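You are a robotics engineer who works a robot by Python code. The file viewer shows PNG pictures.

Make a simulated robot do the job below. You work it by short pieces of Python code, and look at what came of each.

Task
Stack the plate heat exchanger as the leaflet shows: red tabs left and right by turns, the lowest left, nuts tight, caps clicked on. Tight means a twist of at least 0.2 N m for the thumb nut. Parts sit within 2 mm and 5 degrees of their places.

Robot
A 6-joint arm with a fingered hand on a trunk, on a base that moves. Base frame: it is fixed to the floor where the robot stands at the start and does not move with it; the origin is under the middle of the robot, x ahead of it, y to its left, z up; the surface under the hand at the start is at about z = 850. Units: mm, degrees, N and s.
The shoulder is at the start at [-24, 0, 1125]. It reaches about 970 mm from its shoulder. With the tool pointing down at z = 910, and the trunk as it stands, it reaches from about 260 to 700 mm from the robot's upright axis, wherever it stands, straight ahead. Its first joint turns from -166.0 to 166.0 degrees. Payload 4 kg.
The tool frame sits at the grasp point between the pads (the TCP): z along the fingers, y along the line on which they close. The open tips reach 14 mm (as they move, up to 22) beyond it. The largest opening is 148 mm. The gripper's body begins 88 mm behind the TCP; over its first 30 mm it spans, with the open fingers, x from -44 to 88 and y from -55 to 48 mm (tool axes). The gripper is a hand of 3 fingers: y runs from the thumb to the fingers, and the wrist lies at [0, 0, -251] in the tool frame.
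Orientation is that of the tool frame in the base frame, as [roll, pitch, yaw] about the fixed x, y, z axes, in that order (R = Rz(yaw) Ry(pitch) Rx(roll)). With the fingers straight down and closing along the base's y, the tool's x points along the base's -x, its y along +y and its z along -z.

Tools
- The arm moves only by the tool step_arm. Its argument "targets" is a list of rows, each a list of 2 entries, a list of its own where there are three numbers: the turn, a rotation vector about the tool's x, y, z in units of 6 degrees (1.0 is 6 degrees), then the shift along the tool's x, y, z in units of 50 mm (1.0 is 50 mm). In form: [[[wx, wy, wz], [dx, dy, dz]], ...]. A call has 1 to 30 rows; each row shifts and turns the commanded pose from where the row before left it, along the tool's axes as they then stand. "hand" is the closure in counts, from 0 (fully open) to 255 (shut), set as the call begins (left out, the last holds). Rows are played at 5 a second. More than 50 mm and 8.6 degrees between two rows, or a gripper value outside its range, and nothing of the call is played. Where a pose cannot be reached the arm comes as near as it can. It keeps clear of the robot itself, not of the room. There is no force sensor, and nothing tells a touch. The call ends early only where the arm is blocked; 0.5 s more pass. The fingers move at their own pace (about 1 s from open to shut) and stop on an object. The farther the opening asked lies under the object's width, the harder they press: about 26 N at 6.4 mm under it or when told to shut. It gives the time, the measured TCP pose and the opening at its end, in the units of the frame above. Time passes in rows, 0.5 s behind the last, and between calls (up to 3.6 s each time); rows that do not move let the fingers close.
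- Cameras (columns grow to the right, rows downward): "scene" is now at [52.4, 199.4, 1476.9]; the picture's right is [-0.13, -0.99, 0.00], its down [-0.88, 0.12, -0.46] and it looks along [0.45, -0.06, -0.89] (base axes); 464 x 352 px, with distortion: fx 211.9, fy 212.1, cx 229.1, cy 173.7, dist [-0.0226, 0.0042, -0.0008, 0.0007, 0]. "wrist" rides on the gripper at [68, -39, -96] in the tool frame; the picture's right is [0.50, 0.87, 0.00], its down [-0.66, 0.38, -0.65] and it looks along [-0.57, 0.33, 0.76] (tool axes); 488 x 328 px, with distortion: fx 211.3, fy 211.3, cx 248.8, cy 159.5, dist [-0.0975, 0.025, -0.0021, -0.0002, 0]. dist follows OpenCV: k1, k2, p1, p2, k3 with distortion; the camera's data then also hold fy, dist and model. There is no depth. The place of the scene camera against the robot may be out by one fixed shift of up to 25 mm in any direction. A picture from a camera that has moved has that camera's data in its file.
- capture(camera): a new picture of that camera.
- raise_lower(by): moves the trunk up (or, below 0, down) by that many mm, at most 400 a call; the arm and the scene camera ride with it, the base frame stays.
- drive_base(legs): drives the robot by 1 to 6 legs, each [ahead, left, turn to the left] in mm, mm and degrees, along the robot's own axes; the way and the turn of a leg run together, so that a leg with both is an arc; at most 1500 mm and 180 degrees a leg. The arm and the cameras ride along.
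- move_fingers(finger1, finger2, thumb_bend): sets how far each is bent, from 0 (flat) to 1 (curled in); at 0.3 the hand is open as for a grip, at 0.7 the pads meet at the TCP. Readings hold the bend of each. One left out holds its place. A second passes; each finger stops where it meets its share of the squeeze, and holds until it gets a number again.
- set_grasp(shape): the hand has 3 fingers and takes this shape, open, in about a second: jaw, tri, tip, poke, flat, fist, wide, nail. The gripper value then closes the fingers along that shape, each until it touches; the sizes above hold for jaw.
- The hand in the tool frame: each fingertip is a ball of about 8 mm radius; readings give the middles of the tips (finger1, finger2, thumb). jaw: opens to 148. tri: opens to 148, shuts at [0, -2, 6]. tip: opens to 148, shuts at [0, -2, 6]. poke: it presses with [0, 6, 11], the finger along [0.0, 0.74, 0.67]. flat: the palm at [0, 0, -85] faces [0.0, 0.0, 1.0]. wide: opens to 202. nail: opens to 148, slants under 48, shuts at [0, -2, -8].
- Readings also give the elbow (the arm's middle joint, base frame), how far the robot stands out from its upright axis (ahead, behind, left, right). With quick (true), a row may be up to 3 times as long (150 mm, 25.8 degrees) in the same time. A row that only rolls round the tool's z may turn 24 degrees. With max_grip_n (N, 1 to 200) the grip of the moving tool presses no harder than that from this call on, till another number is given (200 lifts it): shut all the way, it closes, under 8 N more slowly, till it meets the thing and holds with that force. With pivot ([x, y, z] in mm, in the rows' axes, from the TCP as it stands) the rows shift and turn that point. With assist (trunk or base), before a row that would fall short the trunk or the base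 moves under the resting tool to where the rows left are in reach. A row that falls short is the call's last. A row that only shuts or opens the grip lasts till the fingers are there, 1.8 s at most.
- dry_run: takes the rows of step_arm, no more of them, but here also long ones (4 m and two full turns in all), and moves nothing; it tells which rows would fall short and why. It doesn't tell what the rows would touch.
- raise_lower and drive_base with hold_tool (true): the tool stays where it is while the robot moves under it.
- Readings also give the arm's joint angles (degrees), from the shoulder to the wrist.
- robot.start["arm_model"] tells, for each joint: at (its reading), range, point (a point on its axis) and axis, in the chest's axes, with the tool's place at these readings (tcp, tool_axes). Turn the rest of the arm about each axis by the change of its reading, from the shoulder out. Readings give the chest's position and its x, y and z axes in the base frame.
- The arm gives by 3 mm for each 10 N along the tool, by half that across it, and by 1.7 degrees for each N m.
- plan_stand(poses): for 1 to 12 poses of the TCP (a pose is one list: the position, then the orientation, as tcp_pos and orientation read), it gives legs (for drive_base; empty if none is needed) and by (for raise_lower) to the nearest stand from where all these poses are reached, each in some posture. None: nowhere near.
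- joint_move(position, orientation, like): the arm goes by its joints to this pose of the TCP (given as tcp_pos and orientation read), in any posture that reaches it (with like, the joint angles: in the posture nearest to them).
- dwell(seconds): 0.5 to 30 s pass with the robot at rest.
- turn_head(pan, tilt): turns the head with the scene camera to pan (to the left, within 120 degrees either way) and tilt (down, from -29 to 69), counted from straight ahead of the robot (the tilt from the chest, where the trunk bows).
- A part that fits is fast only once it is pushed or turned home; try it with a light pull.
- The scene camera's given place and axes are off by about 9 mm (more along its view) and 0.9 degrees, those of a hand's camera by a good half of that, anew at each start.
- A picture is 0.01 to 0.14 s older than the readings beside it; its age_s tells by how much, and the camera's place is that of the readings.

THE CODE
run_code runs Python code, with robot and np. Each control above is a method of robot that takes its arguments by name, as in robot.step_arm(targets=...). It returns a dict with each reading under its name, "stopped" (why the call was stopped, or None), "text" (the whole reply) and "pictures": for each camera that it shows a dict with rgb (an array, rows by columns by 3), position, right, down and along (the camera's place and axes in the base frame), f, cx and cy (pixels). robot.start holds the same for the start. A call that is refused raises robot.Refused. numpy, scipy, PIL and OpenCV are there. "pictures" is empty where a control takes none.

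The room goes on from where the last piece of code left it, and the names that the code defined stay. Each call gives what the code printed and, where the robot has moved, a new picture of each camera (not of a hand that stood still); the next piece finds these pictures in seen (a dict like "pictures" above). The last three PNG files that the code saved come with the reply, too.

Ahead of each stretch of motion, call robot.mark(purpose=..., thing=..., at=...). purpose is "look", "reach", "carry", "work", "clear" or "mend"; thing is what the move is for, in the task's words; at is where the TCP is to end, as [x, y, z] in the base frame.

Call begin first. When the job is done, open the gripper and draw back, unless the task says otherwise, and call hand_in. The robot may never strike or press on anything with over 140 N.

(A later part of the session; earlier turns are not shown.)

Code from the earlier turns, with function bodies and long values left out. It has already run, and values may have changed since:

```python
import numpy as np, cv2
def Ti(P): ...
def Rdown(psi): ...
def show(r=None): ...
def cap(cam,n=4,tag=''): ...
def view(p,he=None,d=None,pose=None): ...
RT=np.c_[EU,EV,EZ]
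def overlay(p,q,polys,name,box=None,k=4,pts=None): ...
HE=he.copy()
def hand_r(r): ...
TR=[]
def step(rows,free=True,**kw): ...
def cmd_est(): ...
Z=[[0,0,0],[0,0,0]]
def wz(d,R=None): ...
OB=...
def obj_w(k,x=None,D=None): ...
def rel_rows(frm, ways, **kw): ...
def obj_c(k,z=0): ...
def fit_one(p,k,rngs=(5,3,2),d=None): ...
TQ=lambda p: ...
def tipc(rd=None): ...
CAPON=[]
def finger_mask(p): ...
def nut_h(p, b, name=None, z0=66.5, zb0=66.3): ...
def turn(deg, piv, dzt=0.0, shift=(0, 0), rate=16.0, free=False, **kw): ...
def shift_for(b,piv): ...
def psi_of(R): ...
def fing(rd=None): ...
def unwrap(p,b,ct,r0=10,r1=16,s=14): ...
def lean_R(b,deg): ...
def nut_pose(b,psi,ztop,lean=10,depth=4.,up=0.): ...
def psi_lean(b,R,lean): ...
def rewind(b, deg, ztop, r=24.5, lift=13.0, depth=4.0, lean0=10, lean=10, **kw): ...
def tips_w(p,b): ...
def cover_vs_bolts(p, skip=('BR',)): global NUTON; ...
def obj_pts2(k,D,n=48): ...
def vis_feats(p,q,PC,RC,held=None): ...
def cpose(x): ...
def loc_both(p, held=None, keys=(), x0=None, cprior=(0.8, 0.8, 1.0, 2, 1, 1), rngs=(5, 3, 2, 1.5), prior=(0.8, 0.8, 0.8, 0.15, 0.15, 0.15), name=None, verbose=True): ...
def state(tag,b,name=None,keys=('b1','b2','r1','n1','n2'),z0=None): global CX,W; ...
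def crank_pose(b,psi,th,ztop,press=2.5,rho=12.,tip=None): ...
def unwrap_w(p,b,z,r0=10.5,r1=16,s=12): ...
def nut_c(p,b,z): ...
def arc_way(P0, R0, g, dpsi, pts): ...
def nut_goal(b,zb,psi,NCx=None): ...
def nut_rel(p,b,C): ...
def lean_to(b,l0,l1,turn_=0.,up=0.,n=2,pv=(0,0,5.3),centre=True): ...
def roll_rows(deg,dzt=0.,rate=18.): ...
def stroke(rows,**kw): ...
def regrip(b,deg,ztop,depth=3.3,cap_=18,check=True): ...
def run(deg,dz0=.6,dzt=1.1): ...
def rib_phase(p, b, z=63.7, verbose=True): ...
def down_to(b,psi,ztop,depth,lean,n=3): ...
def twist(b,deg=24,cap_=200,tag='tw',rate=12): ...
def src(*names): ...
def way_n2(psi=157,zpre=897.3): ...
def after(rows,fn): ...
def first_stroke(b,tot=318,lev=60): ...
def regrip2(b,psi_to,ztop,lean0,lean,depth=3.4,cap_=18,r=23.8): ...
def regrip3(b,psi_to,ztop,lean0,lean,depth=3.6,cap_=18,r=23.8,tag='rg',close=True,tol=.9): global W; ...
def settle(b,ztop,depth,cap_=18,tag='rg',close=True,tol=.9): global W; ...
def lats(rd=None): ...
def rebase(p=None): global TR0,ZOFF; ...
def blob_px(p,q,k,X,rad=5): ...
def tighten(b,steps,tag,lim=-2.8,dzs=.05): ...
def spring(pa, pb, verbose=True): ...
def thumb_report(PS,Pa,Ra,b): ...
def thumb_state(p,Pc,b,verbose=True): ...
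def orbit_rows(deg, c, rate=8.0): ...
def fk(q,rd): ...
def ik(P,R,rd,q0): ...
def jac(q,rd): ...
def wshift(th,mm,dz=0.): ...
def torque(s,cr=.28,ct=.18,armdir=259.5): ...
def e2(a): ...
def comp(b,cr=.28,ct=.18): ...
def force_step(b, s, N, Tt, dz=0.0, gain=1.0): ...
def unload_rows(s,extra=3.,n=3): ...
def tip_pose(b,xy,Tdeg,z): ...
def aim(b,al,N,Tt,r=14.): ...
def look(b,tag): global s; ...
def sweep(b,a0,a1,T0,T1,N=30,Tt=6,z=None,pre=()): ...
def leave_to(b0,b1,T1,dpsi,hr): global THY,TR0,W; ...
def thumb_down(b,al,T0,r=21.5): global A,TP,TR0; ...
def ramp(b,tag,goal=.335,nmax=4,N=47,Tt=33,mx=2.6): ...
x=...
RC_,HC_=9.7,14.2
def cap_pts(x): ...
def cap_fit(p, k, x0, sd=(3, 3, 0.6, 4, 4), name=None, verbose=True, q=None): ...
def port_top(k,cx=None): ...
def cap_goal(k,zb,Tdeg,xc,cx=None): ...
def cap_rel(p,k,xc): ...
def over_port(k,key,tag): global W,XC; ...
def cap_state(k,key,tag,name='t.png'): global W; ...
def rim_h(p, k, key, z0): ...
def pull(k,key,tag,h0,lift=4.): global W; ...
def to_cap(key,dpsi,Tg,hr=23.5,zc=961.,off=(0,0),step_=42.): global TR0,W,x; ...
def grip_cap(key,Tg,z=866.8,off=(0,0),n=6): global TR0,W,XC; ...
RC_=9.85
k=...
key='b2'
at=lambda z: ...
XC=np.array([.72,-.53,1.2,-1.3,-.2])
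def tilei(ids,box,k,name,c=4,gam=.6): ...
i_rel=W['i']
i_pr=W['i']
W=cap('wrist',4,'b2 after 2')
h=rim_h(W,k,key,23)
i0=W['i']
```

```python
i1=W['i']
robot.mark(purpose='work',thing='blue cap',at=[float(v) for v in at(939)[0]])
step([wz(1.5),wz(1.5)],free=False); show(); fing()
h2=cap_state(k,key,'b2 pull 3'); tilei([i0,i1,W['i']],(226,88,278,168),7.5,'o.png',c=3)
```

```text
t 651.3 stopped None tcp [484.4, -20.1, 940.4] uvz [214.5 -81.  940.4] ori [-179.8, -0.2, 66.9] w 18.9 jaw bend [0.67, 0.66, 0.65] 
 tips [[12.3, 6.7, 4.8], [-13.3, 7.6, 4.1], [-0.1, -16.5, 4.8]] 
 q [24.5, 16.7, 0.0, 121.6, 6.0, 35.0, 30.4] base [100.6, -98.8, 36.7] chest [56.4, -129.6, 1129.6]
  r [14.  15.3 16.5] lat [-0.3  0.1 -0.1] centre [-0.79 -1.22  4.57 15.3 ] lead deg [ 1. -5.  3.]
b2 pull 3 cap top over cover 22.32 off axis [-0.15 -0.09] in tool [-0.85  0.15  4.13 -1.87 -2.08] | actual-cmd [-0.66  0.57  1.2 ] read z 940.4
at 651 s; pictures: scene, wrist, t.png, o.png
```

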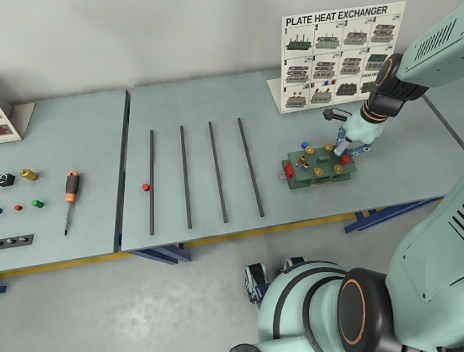

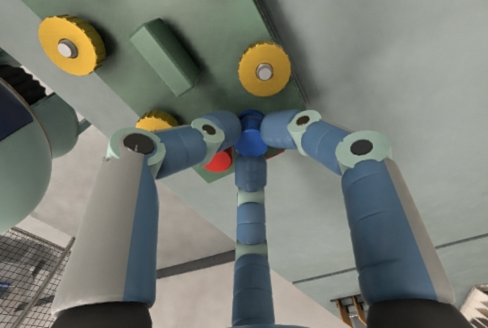

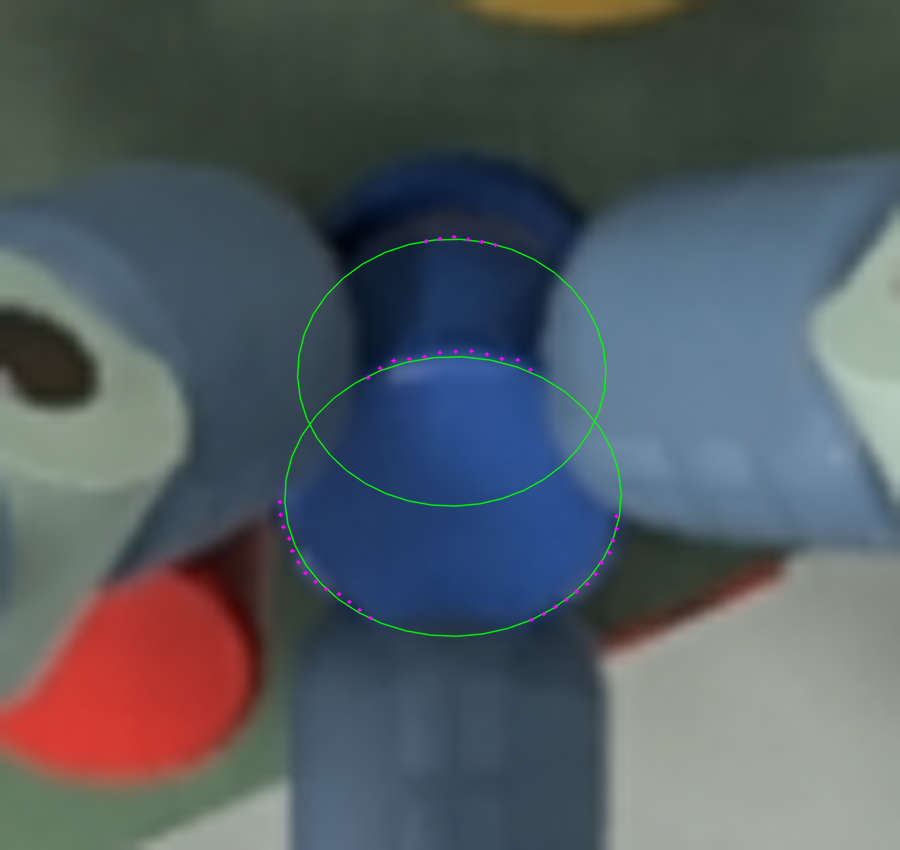

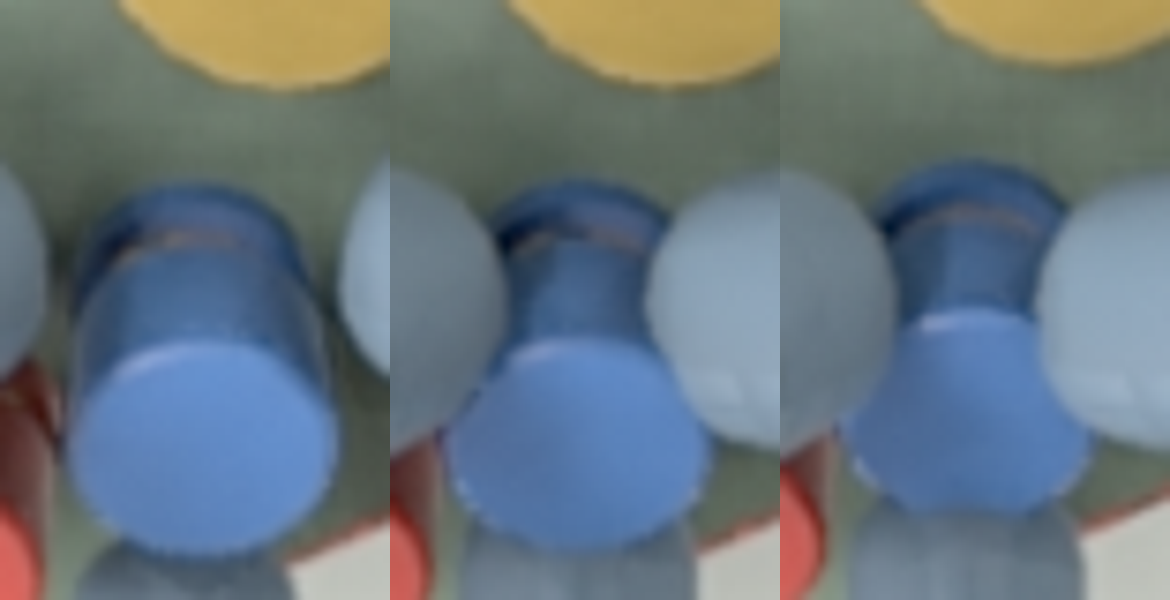

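```python
TR.clear(); TR0=W['loc']
print(obj_c('b1'), Ti(obj_c('b1')))
ok=to_cap('b1',0,210); print(ok,x,OB['b1'])
```

```text
[512.1102505   81.08884934 850.6       ] [150.4   2.  850.6]
11 every row is in reach
fingertips at the last pose, as now bent (base frame): [[523.0, 90.0, 861.0], [514.0, 66
t 653.8 stopped None tcp [510.5, 81.0, 896.8] uvz [149.5   0.7 896.8] ori [179.9, -0.3, 66.9] w 29.5 jaw bend [0.62, 0.62, 0.62] 
 tips [[19.2, 11.9, 5.6], [-19.6, 10.9, 5.8], [0.0, -23.6, 5.7]] 
 q [12.6, 27.4, 0.0, 110.9, 3.2, 34.1, 44.5] base [100.5, -98.8, 36.7] chest [56.5, -129.5, 1129.6]
  r [22.6 22.4 23.6] lat [0.7 0.4 0. ] centre [ 0.11 -0.72  5.7  22.88] lead deg [ 3. -1. -0.]
b1 [149.69   1.22] was [150.4   2. ] n 36 bias 0.22
True [149.68663935   1.22411946] [150.4, 2.0]
at 654 s; pictures: scene, wrist, o.png
```

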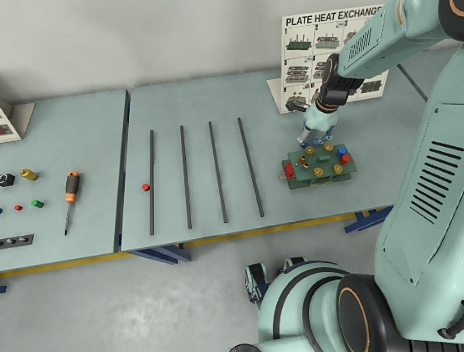

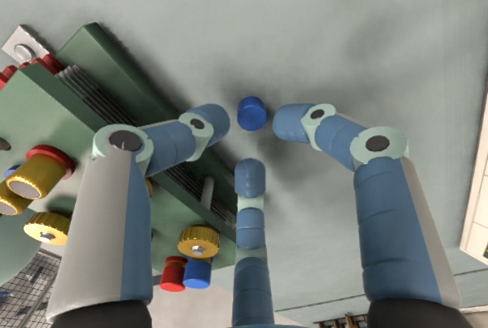

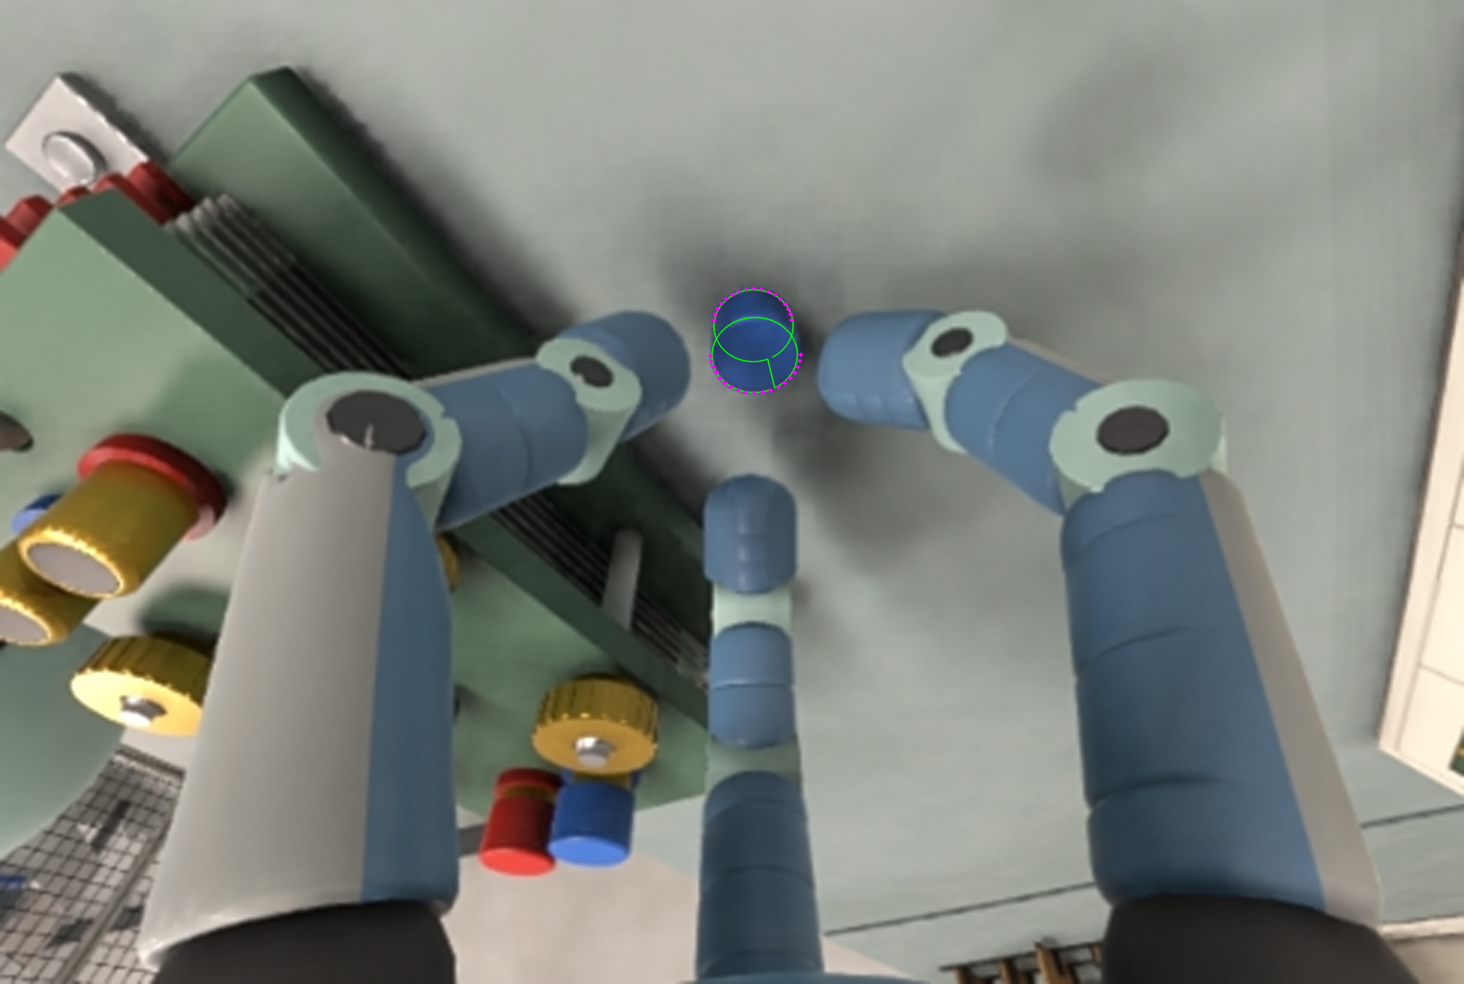

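```python
key='b1'; ok=grip_cap(key,210,z=866.8,n=5); print(ok,XC)
k='FL'; Tk=150
Pm,Rm=W['tcp']; g=cap_goal(k,3,Tk,XC); gz=g[0][2]
pts=[(0,873,0),(0,890,0),(0,915,.04),(.03,938,.15),(.17,953,.28),(.4,959,.41),(.65,960,.55),(.87,960,.69),(.97,958,.83),(1,956,.95),(1,gz,1)]
ways=arc_way(Pm,Rm,g,Tk-210,pts); rows=rel_rows((Pm,Rm),ways)
print([Ti(w[0]).round(0).tolist() for w in ways]); print(robot.dry_run(targets=rows)['text'][:200])
```

```text
r [15.9 15.9 15.6] lat [-0.7  0.5 -0.5] centre [-0.    0.19  5.37 15.79] lead deg [-3.  2. -2.]
tcp z 868.0 868.2
grip b1 cap top in tool [-0.47  0.25  1.92 -1.59  0.16] bottom [-0.43  0.64 16.11] 28 10 12
True [-0.47125961  0.25164303  1.91740885 -1.58568198  0.15582378]
[[149.0, 2.0, 873.0], [149.0, 2.0, 890.0], [149.0, 2.0, 915.0], [147.0, -1.0, 938.0], [140.0, -17.0, 953.0], [127.0, -43.0, 959.0], [114.0, -71.0, 960.0], [102.0, -95.0, 960.0], [97.0, -107.0, 958.0], [95.0, -110.0, 956.0], [95.0, -110.0, 953.0]]
every row is in reach
fingertips at the last pose, as now bent (base frame): [[405.0, 53.0, 947.0], [377.0, 49.0, 947.0], [388.0, 74.0, 946.0]]
at 656 s; pictures: scene, wrist, t.png
```

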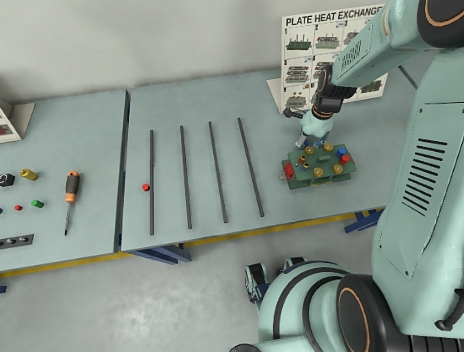

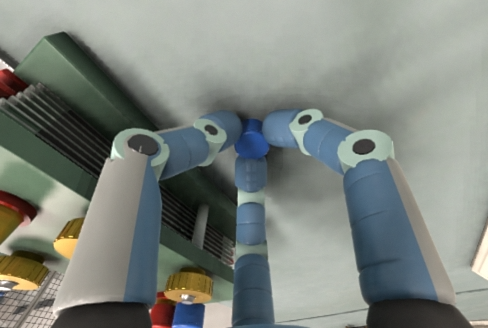

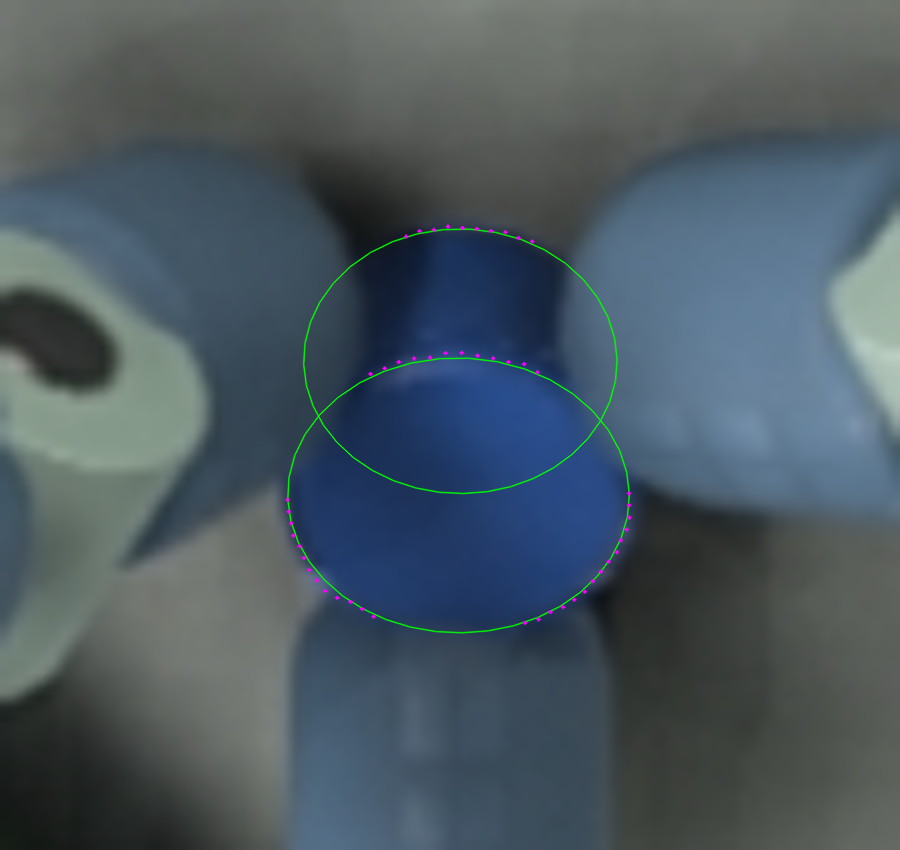

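```python
TR.clear(); TR0=(Pm,Rm)
robot.mark(purpose='carry',thing='blue cap',at=[float(v) for v in cap_goal(k,-7,Tk,XC)[0]])
step(rows); show(); fing()
over_port(k,key,'b1 over FL'); print(XC)
```

```text
t 658.7 stopped None tcp [390.5, 59.0, 951.8] uvz [  94.9 -108.4  951.8] ori [179.8, -0.2, 6.7] w 17.5 jaw bend [0.66, 0.66, 0.66] 
 tips [[14.1, 7.3, 5.3], [-14.0, 7.5, 5.2], [-0.5, -15.6, 5.6]] 
 q [7.5, 8.3, 0.0, 132.3, 1.2, 31.8, 111.3] base [100.6, -98.8, 36.7] chest [56.7, -129.5, 1129.6]
  r [15.9 15.9 15.6] lat [-0.7  0.5 -0.5] centre [-0.    0.19  5.37 15.79] lead deg [-3.  2. -2.]
b1 over FL cap top in tool [-0.35  0.07  1.25 -1.09  1.59] bottom [ 0.04  0.34 15.44] 27 13 12
b1 over FL d [ 0.28 -0.21  0.25 -0.07  0.01 -0.09] cover [ 0.4  -0.18 49.39  0.07  0.14  0.16] sd [0.27 0.24 0.32 0.28 0.18 0.15] top at bolts {'BR': 49.4, 'FL': 49.4, 'FR': 49.3, 'BL': 49.5} 42 17 []
cap rim from port mouth (u,v,z) [0.02 1.39 2.08] tilt [2.1 0.8] top over cover 36.4
[-0.35354978  0.06945485  1.25295489 -1.09282001  1.58614319]
at 659 s; pictures: scene, wrist, t.png, o.png
```

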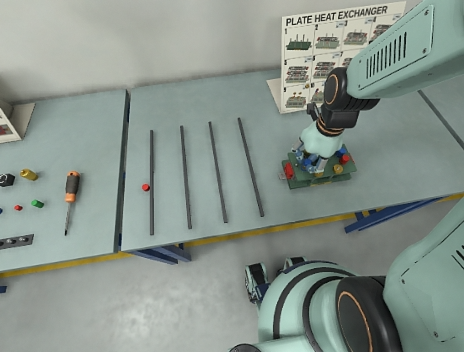

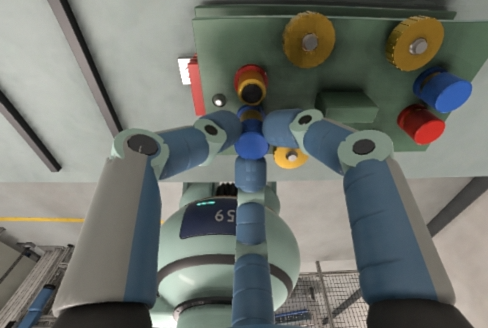

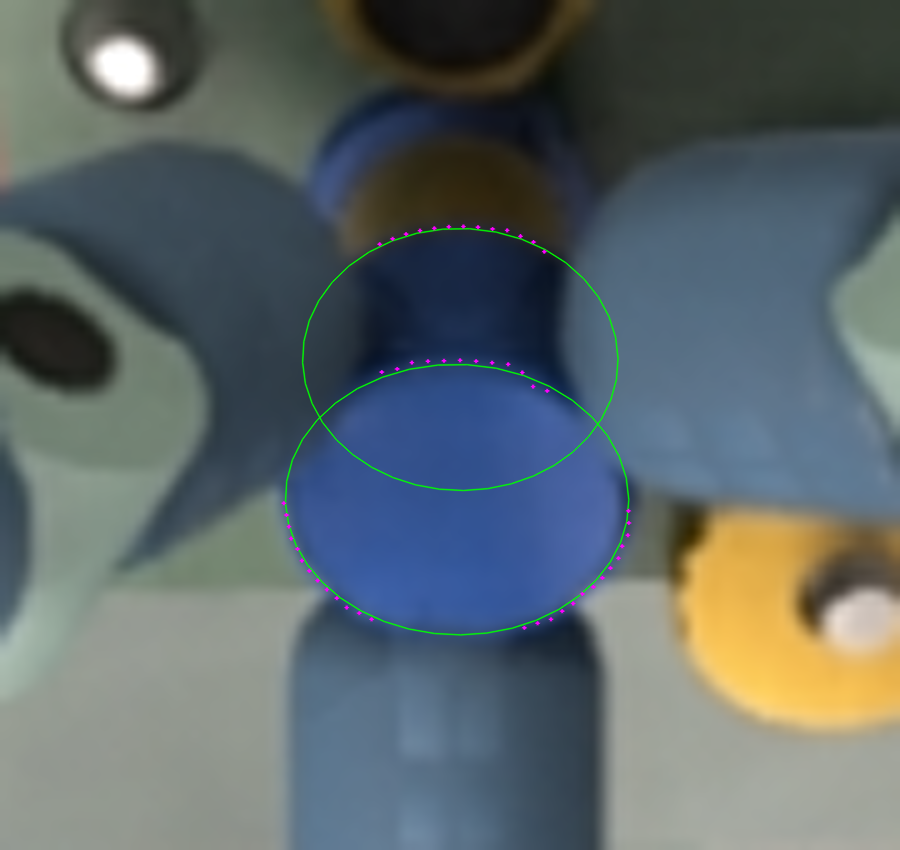

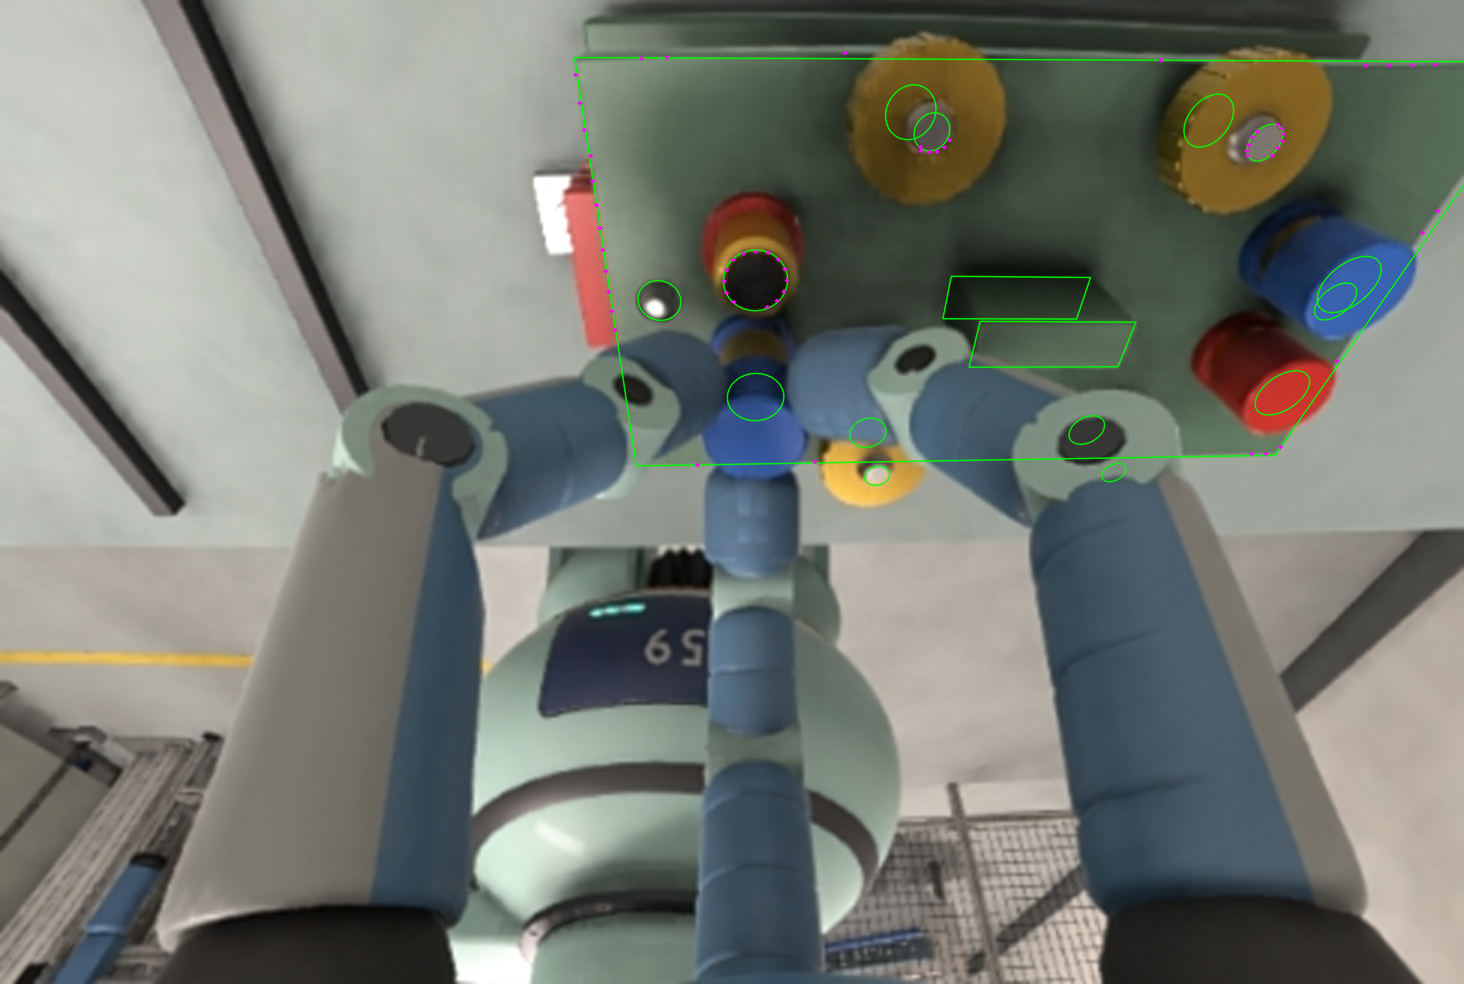

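```python
TR.clear(); TR0=W['loc']
step(rel_rows(W['loc'],[cap_goal(k,zb,Tk,XC,W['cov']) for zb in (2,0,-4,-7)]),free=False); show(); fing()
CAPON.append('FL')
h=cap_state(k,key,'b1 on FL')
```

```text
t 659.7 stopped None tcp [388.2, 58.5, 942.6] uvz [  93.9 -110.6  942.6] ori [-179.7, -0.1, 7.3] w 17.2 jaw bend [0.66, 0.66, 0.65] 
 tips [[13.9, 8.0, 6.2], [-14.0, 7.5, 5.2], [-0.5, -15.6, 5.6]] 
 q [7.9, 9.3, 0.0, 132.8, 2.4, 30.2, 109.2] base [100.6, -98.8, 36.7] chest [56.5, -129.6, 1129.6]
  r [16.  15.9 15.6] lat [-0.   0.5 -0.5] centre [ 0.08  0.24  5.67 15.85] lead deg [-1.  3. -2.]
b1 on FL cap top over cover 28.65 off axis [0.09 0.17] in tool [ 0.11 -0.06  0.71 -1.08  0.63] | actual-cmd [ 0.5  -0.49  1.13] read z 942.6
at 660 s; pictures: scene, wrist, t.png
```

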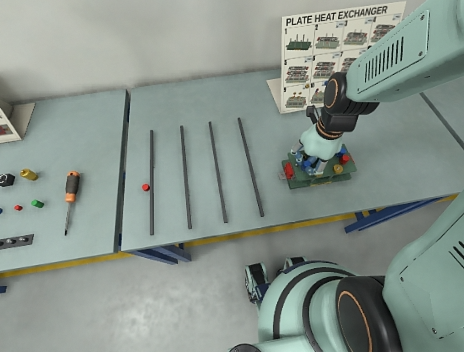

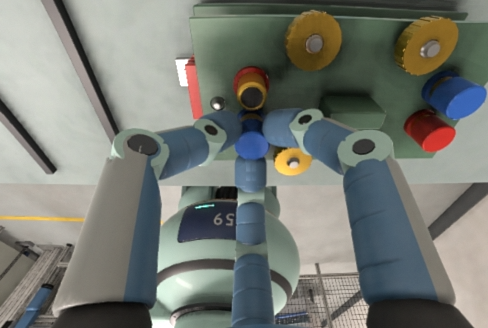

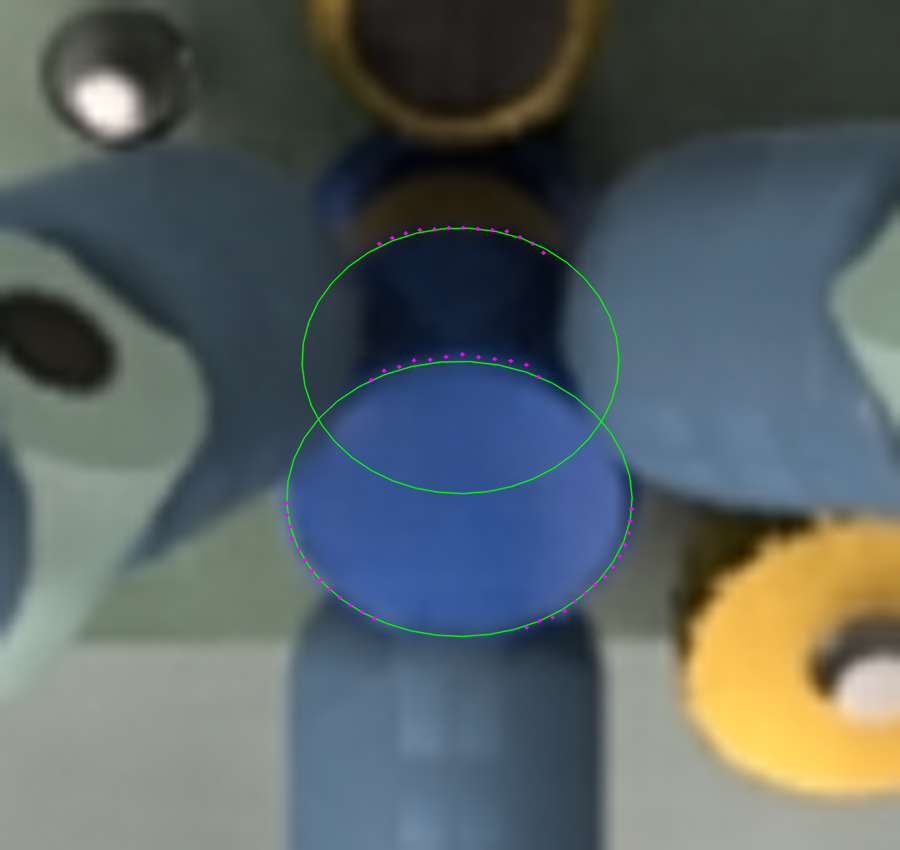

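```python
pt=port_top(k,W['cov']); Rg=Rdown(Tk-233)
at=lambda z:(np.r_[pt[:2],z],Rg)
TR.clear(); TR0=W['loc']
robot.mark(purpose='clear',thing='blue cap',at=[float(v) for v in at(956)[0]])
step([Z]+rel_rows(W['loc'],[at(W['loc'][0][2]+.5),at(949),at(956)]),free=False,hand=hand_r(22),max_grip_n=200); show(); fing()
W=cap('wrist',4,'b1 released'); loc_both(W,held=(np.array([0,0,19.]),RC_+.5,HC_),keys=[],cprior=(.3,.3,.3,.3,.3,.2),verbose=False)
print(W['loc'][0], W['cov']); h=rim_h(W,k,key,23.5); print(h); i_rel=W['i']; tilei([i_rel],(226,88,278,168),7.5,'o.png',c=1)
```

```text
t 661.5 stopped None tcp [388.7, 58.4, 956.7] uvz [  94.2 -110.2  956.7] ori [-179.7, -0.1, 7.3] w 26.4 jaw bend [0.63, 0.63, 0.63] 
 tips [[17.9, 9.8, 5.3], [-19.5, 9.6, 5.8], [-0.2, -21.1, 6.2]] 
 q [8.0, 7.4, 0.0, 132.5, 2.2, 32.5, 109.4] base [100.5, -98.8, 36.7] chest [56.3, -129.7, 1129.6]
  r [20.4 21.7 21.1] lat [-0.5  1.4 -0.2] centre [-0.75 -0.03  5.77 21.08] lead deg [-2.  3.  1.]
[388.76148684  56.99824932 956.27241737] [ 0.52361267 -0.33860533 49.5974676  -0.0401021   0.14190149  0.11853535]
24.016626795968328
at 662 s; pictures: scene, wrist, o.png
```

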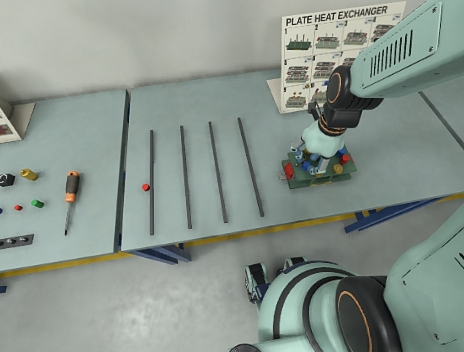

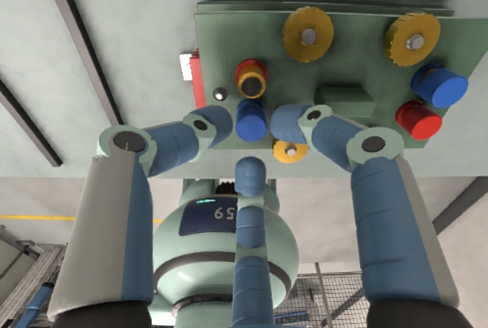

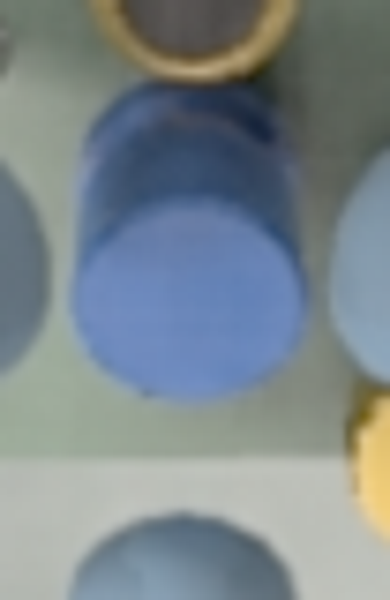

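```python
def press_cap(k,key,zlow=938):
    global W,TR0,pt,i_pr
    pt=port_top(k,W['cov']); TR.clear(); TR0=W['loc']; nm=('red' if key[0]=='r' else 'blue')+' cap'
    robot.mark(purpose='work',thing=nm,at=[float(v) for v in at(zlow)[0]])
    step(rel_rows(W['loc'],[at(z) for z in (955,954,951,947,942,zlow)]),free=False,hand=hand_r(10),max_grip_n=200); show(); fing()
    W=cap('wrist',4,key+' pressed'); i_pr=W['i']
    step(rel_rows(at(zlow),[at(946),at(952.5)]),free=False); show()
    step(rel_rows(at(952.5),[at(952.5),at(952),at(946),at(940),at(936)]),free=False,hand=hand_r(22.5)); show(); fing()
    return cap_state(k,key,key+' home')
h0=press_cap(k,key); i0=W['i']; tilei([i_rel,i_pr,i0],(226,88,278,168),7.5,'o.png',c=3)
```

```text
t 663.2 stopped None tcp [390.6, 58.1, 949.6] uvz [  95.6 -108.9  949.6] ori [-179.9, -0.3, 6.9] w 0.0 jaw bend [0.68, 0.67, 0.7] 
 tips [[8.5, 5.9, 6.7], [-10.9, 6.0, 7.0], [-0.4, -9.4, 6.5]] 
 q [7.9, 8.6, 0.0, 132.4, 1.9, 31.3, 110.2] base [100.5, -98.8, 36.7] chest [55.4, -130.3, 1128.2]
  r [10.3 12.4  9.4] lat [ 0.9  0.3 -0.4] centre [-1.22  1.32  6.73 10.75] lead deg [-5.  4.  4.]
t 663.9 stopped None tcp [390.6, 58.2, 949.9] uvz [  95.6 -108.8  949.9] ori [179.9, -0.1, 6.9] w 0.0 jaw bend [0.68, 0.67, 0.7] 
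 tips [[7.4, 5.0, 7.0], [-10.9, 6.0, 7.0], [-0.4, -9.0, 7.0]] 
 q [7.8, 8.3, 0.0, 132.4, 1.7, 31.8, 110.4] base [100.6, -98.8, 36.7] chest [57.5, -130.4, 1128.2]
t 666.0 stopped None tcp [389.9, 58.5, 933.9] uvz [  94.9 -109.2  933.9] ori [-180.0, -0.1, 6.8] w 27.6 jaw bend [0.63, 0.62, 0.63] 
 tips [[18.9, 11.2, 6.6], [-18.9, 10.3, 6.7], [-0.1, -22.6, 5.9]] 
 q [7.9, 10.5, 0.0, 133.1, 2.2, 28.9, 109.8] base [100.5, -98.8, 36.7] chest [57.1, -130.3, 1128.6]
  r [22.  21.5 22.6] lat [ 0.2  0.5 -0.1] centre [ 0.27 -0.57  6.4  22.04] lead deg [ 2.  0. -1.]
b1 home cap top over cover 22.60 off axis [-0.06  0.09] in tool [ 0.3  -1.01 -1.42 -1.02 -0.59] | actual-cmd [ 0.58 -0.77 -1.02] read z 933.9
at 666 s; pictures: scene, wrist, t.png, o.png
```

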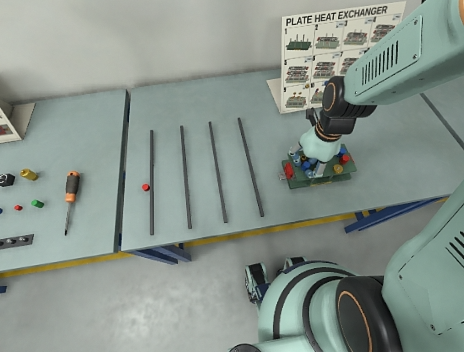

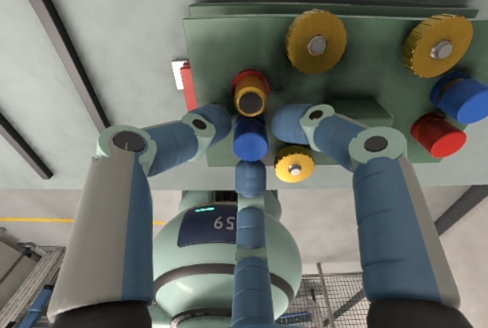

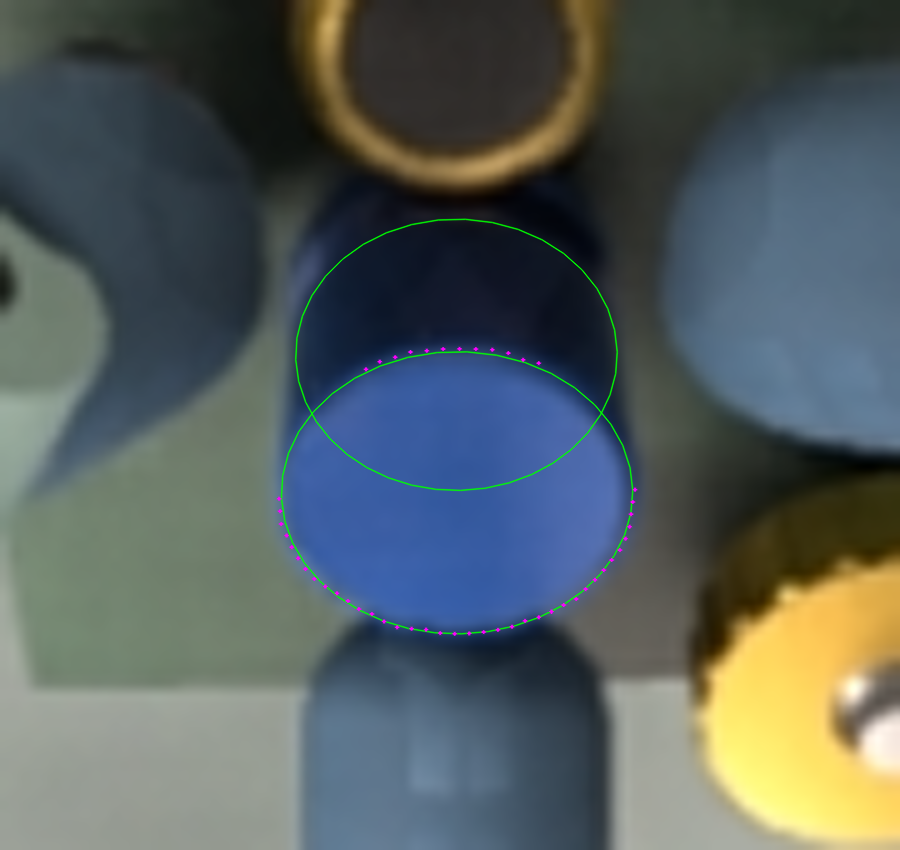

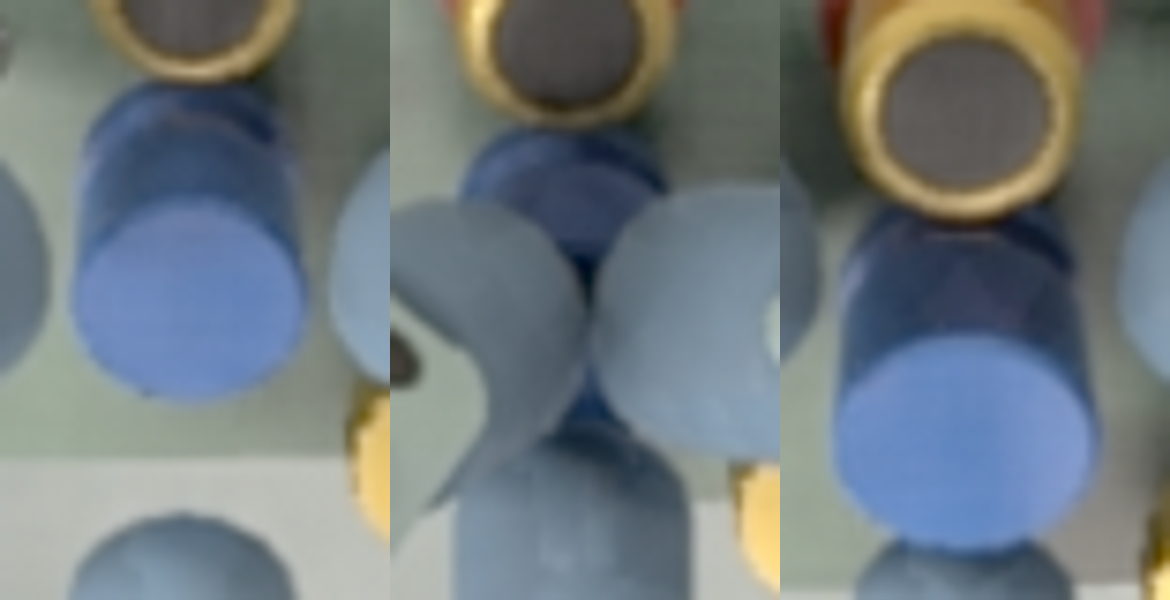

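```python
def pull2(k,key,lift=4.):
    global W
    nm=('red' if key[0]=='r' else 'blue')+' cap'
    robot.mark(purpose='work',thing=nm,at=[float(v) for v in cmd_est()[0]+[0,0,lift]])
    step([Z,Z,Z],free=False,hand=hand_r(15.5),max_grip_n=3); fing()
    h1=cap_state(k,key,key+' pinch'); i1=W['i']
    step([wz(lift/2),wz(lift/2)],free=False); fing()
    h2=cap_state(k,key,key+' pulled'); tilei([i0,i1,W['i']],(226,88,278,168),7.5,'o.png',c=3); return h1,h2
print(pull2(k,key))
```

```text
r [16.2 16.1 17. ] lat [-0.3  0.7 -0.1] centre [ 0.06 -0.57  5.83 16.43] lead deg [ 1.  1. -1.]
b1 pinch cap top over cover 22.77 off axis [-0.04  0.08] in tool [ 0.15 -0.71 -1.48 -1.34 -0.81] | actual-cmd [ 0.44 -0.36 -0.97] read z 934.1
  r [16.2 16.5 17. ] lat [-0.3 -0.8 -0.1] centre [-0.19 -0.42  5.93 16.58] lead deg [-0. -4.  0.]
b1 pulled cap top over cover 22.57 off axis [-0.07  0.07] in tool [ 0.17 -0.65  1.22 -2.05 -0.93] | actual-cmd [ 0.38 -0.41 -2.45] read z 937.2
(np.float64(22.773681744694144), np.float64(22.5729538128194))
at 668 s; pictures: scene, wrist, t.png, o.png
```

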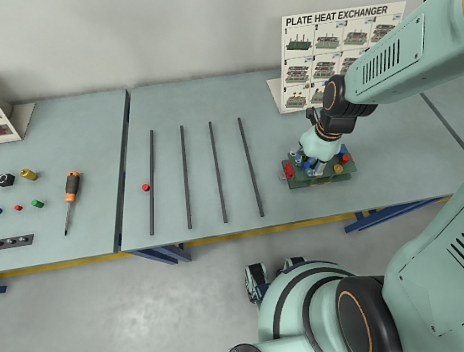

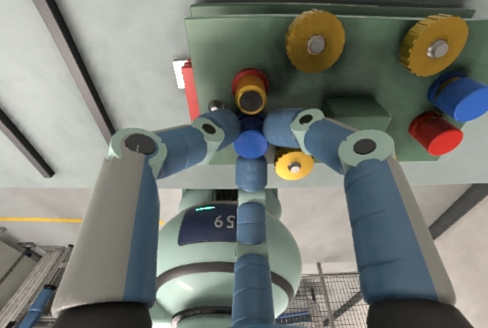

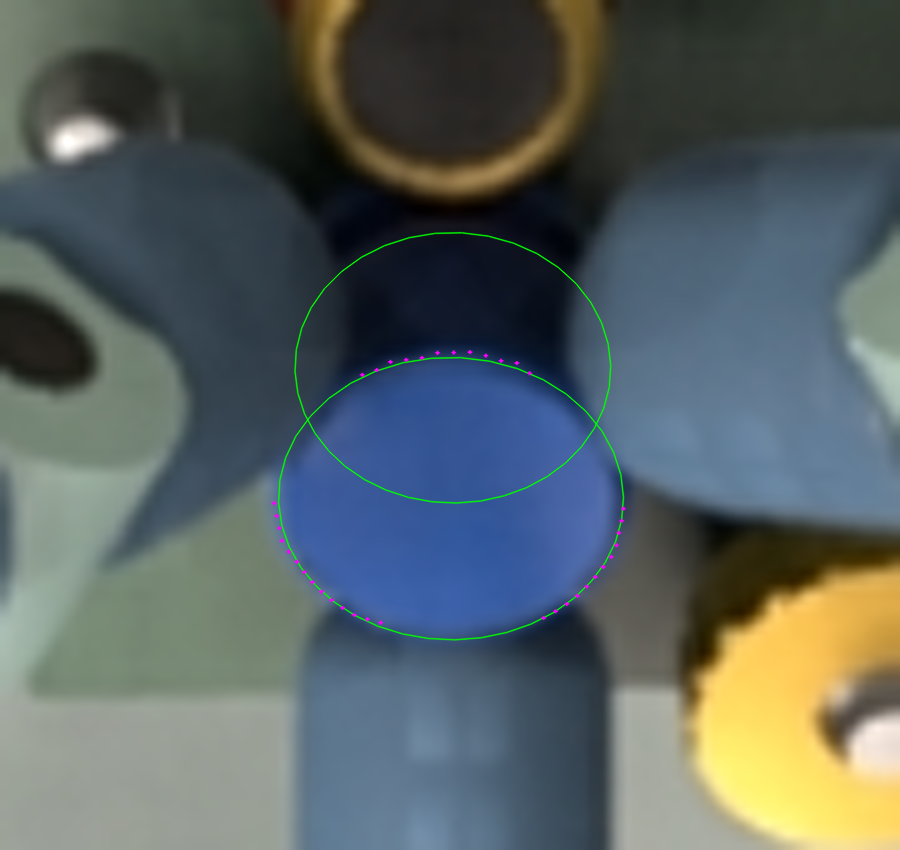

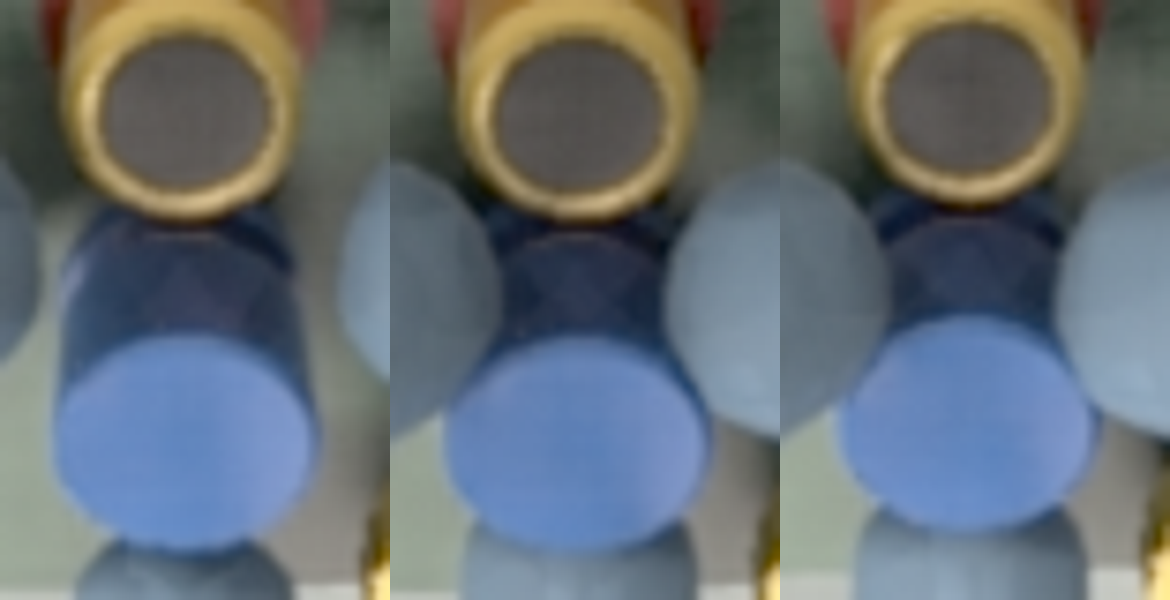

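```python
TR.clear(); TR0=W['loc']
key='r2'; Tg=180; off=(-4,0)
P0,R0=cmd_est(); gn=obj_c(key)+RT@[off[0],off[1],0]; g=(np.r_[gn[:2],897.5],Rdown(Tg-233)); L=np.linalg.norm((g[0]-P0)[:2])
n=16; f=np.arange(1,n+1)/n; fm=f*f*(3-2*f)
zz=np.interp(f*n,[0,1,2,4,6,12,14,16],[948,958,963,964,960,932,918,902])
ways=[(P0+[0,0,1],R0),(P0+[0,0,9],R0)]+arc_way(P0,R0,g,30,list(zip(fm,zz,f)))+[g]
rows=rel_rows((P0,R0),ways); d=robot.dry_run(targets=rows+[wz(-30,g[1])])['text']; print(len(rows),L,d[:300])
print([Ti(w[0]).round(0).tolist() for w in ways])
if d.startswith('every'):
    robot.mark(purpose='reach',thing='red cap',at=[float(v) for v in np.r_[gn[:2],867]])
    step(rows,free=False,hand=hand_r(22)); show(); fing()
    W=cap('wrist',4,'pre '+key); x,X=fit_one(W,key); overlay(W,view(W,HE),[obj_w(key,x)],'o.png',k=3,pts=X)
```

```text
19 496.4425013065594 every row is in reach
fingertips at the last pose, as now bent (base frame): [[140.0, 480.0, 862.0], [118.0, 462.0, 861.0], [114.0, 491.0, 861.0]]
[[96.0, -111.0, 939.0], [96.0, -111.0, 947.0], [90.0, -110.0, 958.0], [74.0, -109.0, 963.0], [50.0, -107.0, 964.0], [18.0, -104.0, 964.0], [-19.0, -101.0, 962.0], [-61.0, -98.0, 960.0], [-106.0, -94.0, 955.0], [-152.0, -90.0, 951.0], [-198.0, -87.0, 946.0], [-243.0, -83.0, 941.0], [-284.0, -80.0, 937.0], [-322.0, -76.0, 932.0], [-353.0, -74.0, 925.0], [-378.0, -72.0, 918.0], [-394.0, -71.0, 910.0], [-399.0, -70.0, 902.0], [-399.0, -70.0, 898.0]]
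t 671.9 stopped None tcp [124.7, 478.3, 896.1] uvz [-400.   -68.4  896.1] ori [179.6, 0.2, 36.9] w 26.1 jaw bend [0.63, 0.63, 0.63] 
 tips [[17.6, 11.6, 5.9], [-18.4, 11.2, 6.4], [0.0, -21.1, 5.8]] 
 q [-49.8, 43.8, 0.0, 82.0, -7.6, 50.0, 144.1] base [100.6, -98.8, 36.7] chest [57.1, -130.3, 1128.6]
  r [21.  21.5 21.1] lat [ 1.2 -0.5  0. ] centre [-0.27  0.13  6.03 21.24] lead deg [ 3. -1.  1.]
r2 [-393.07  -69.06] was [-395.09  -70.09] n 28 bias 0.15
at 672 s; pictures: scene, wrist, o.png
```

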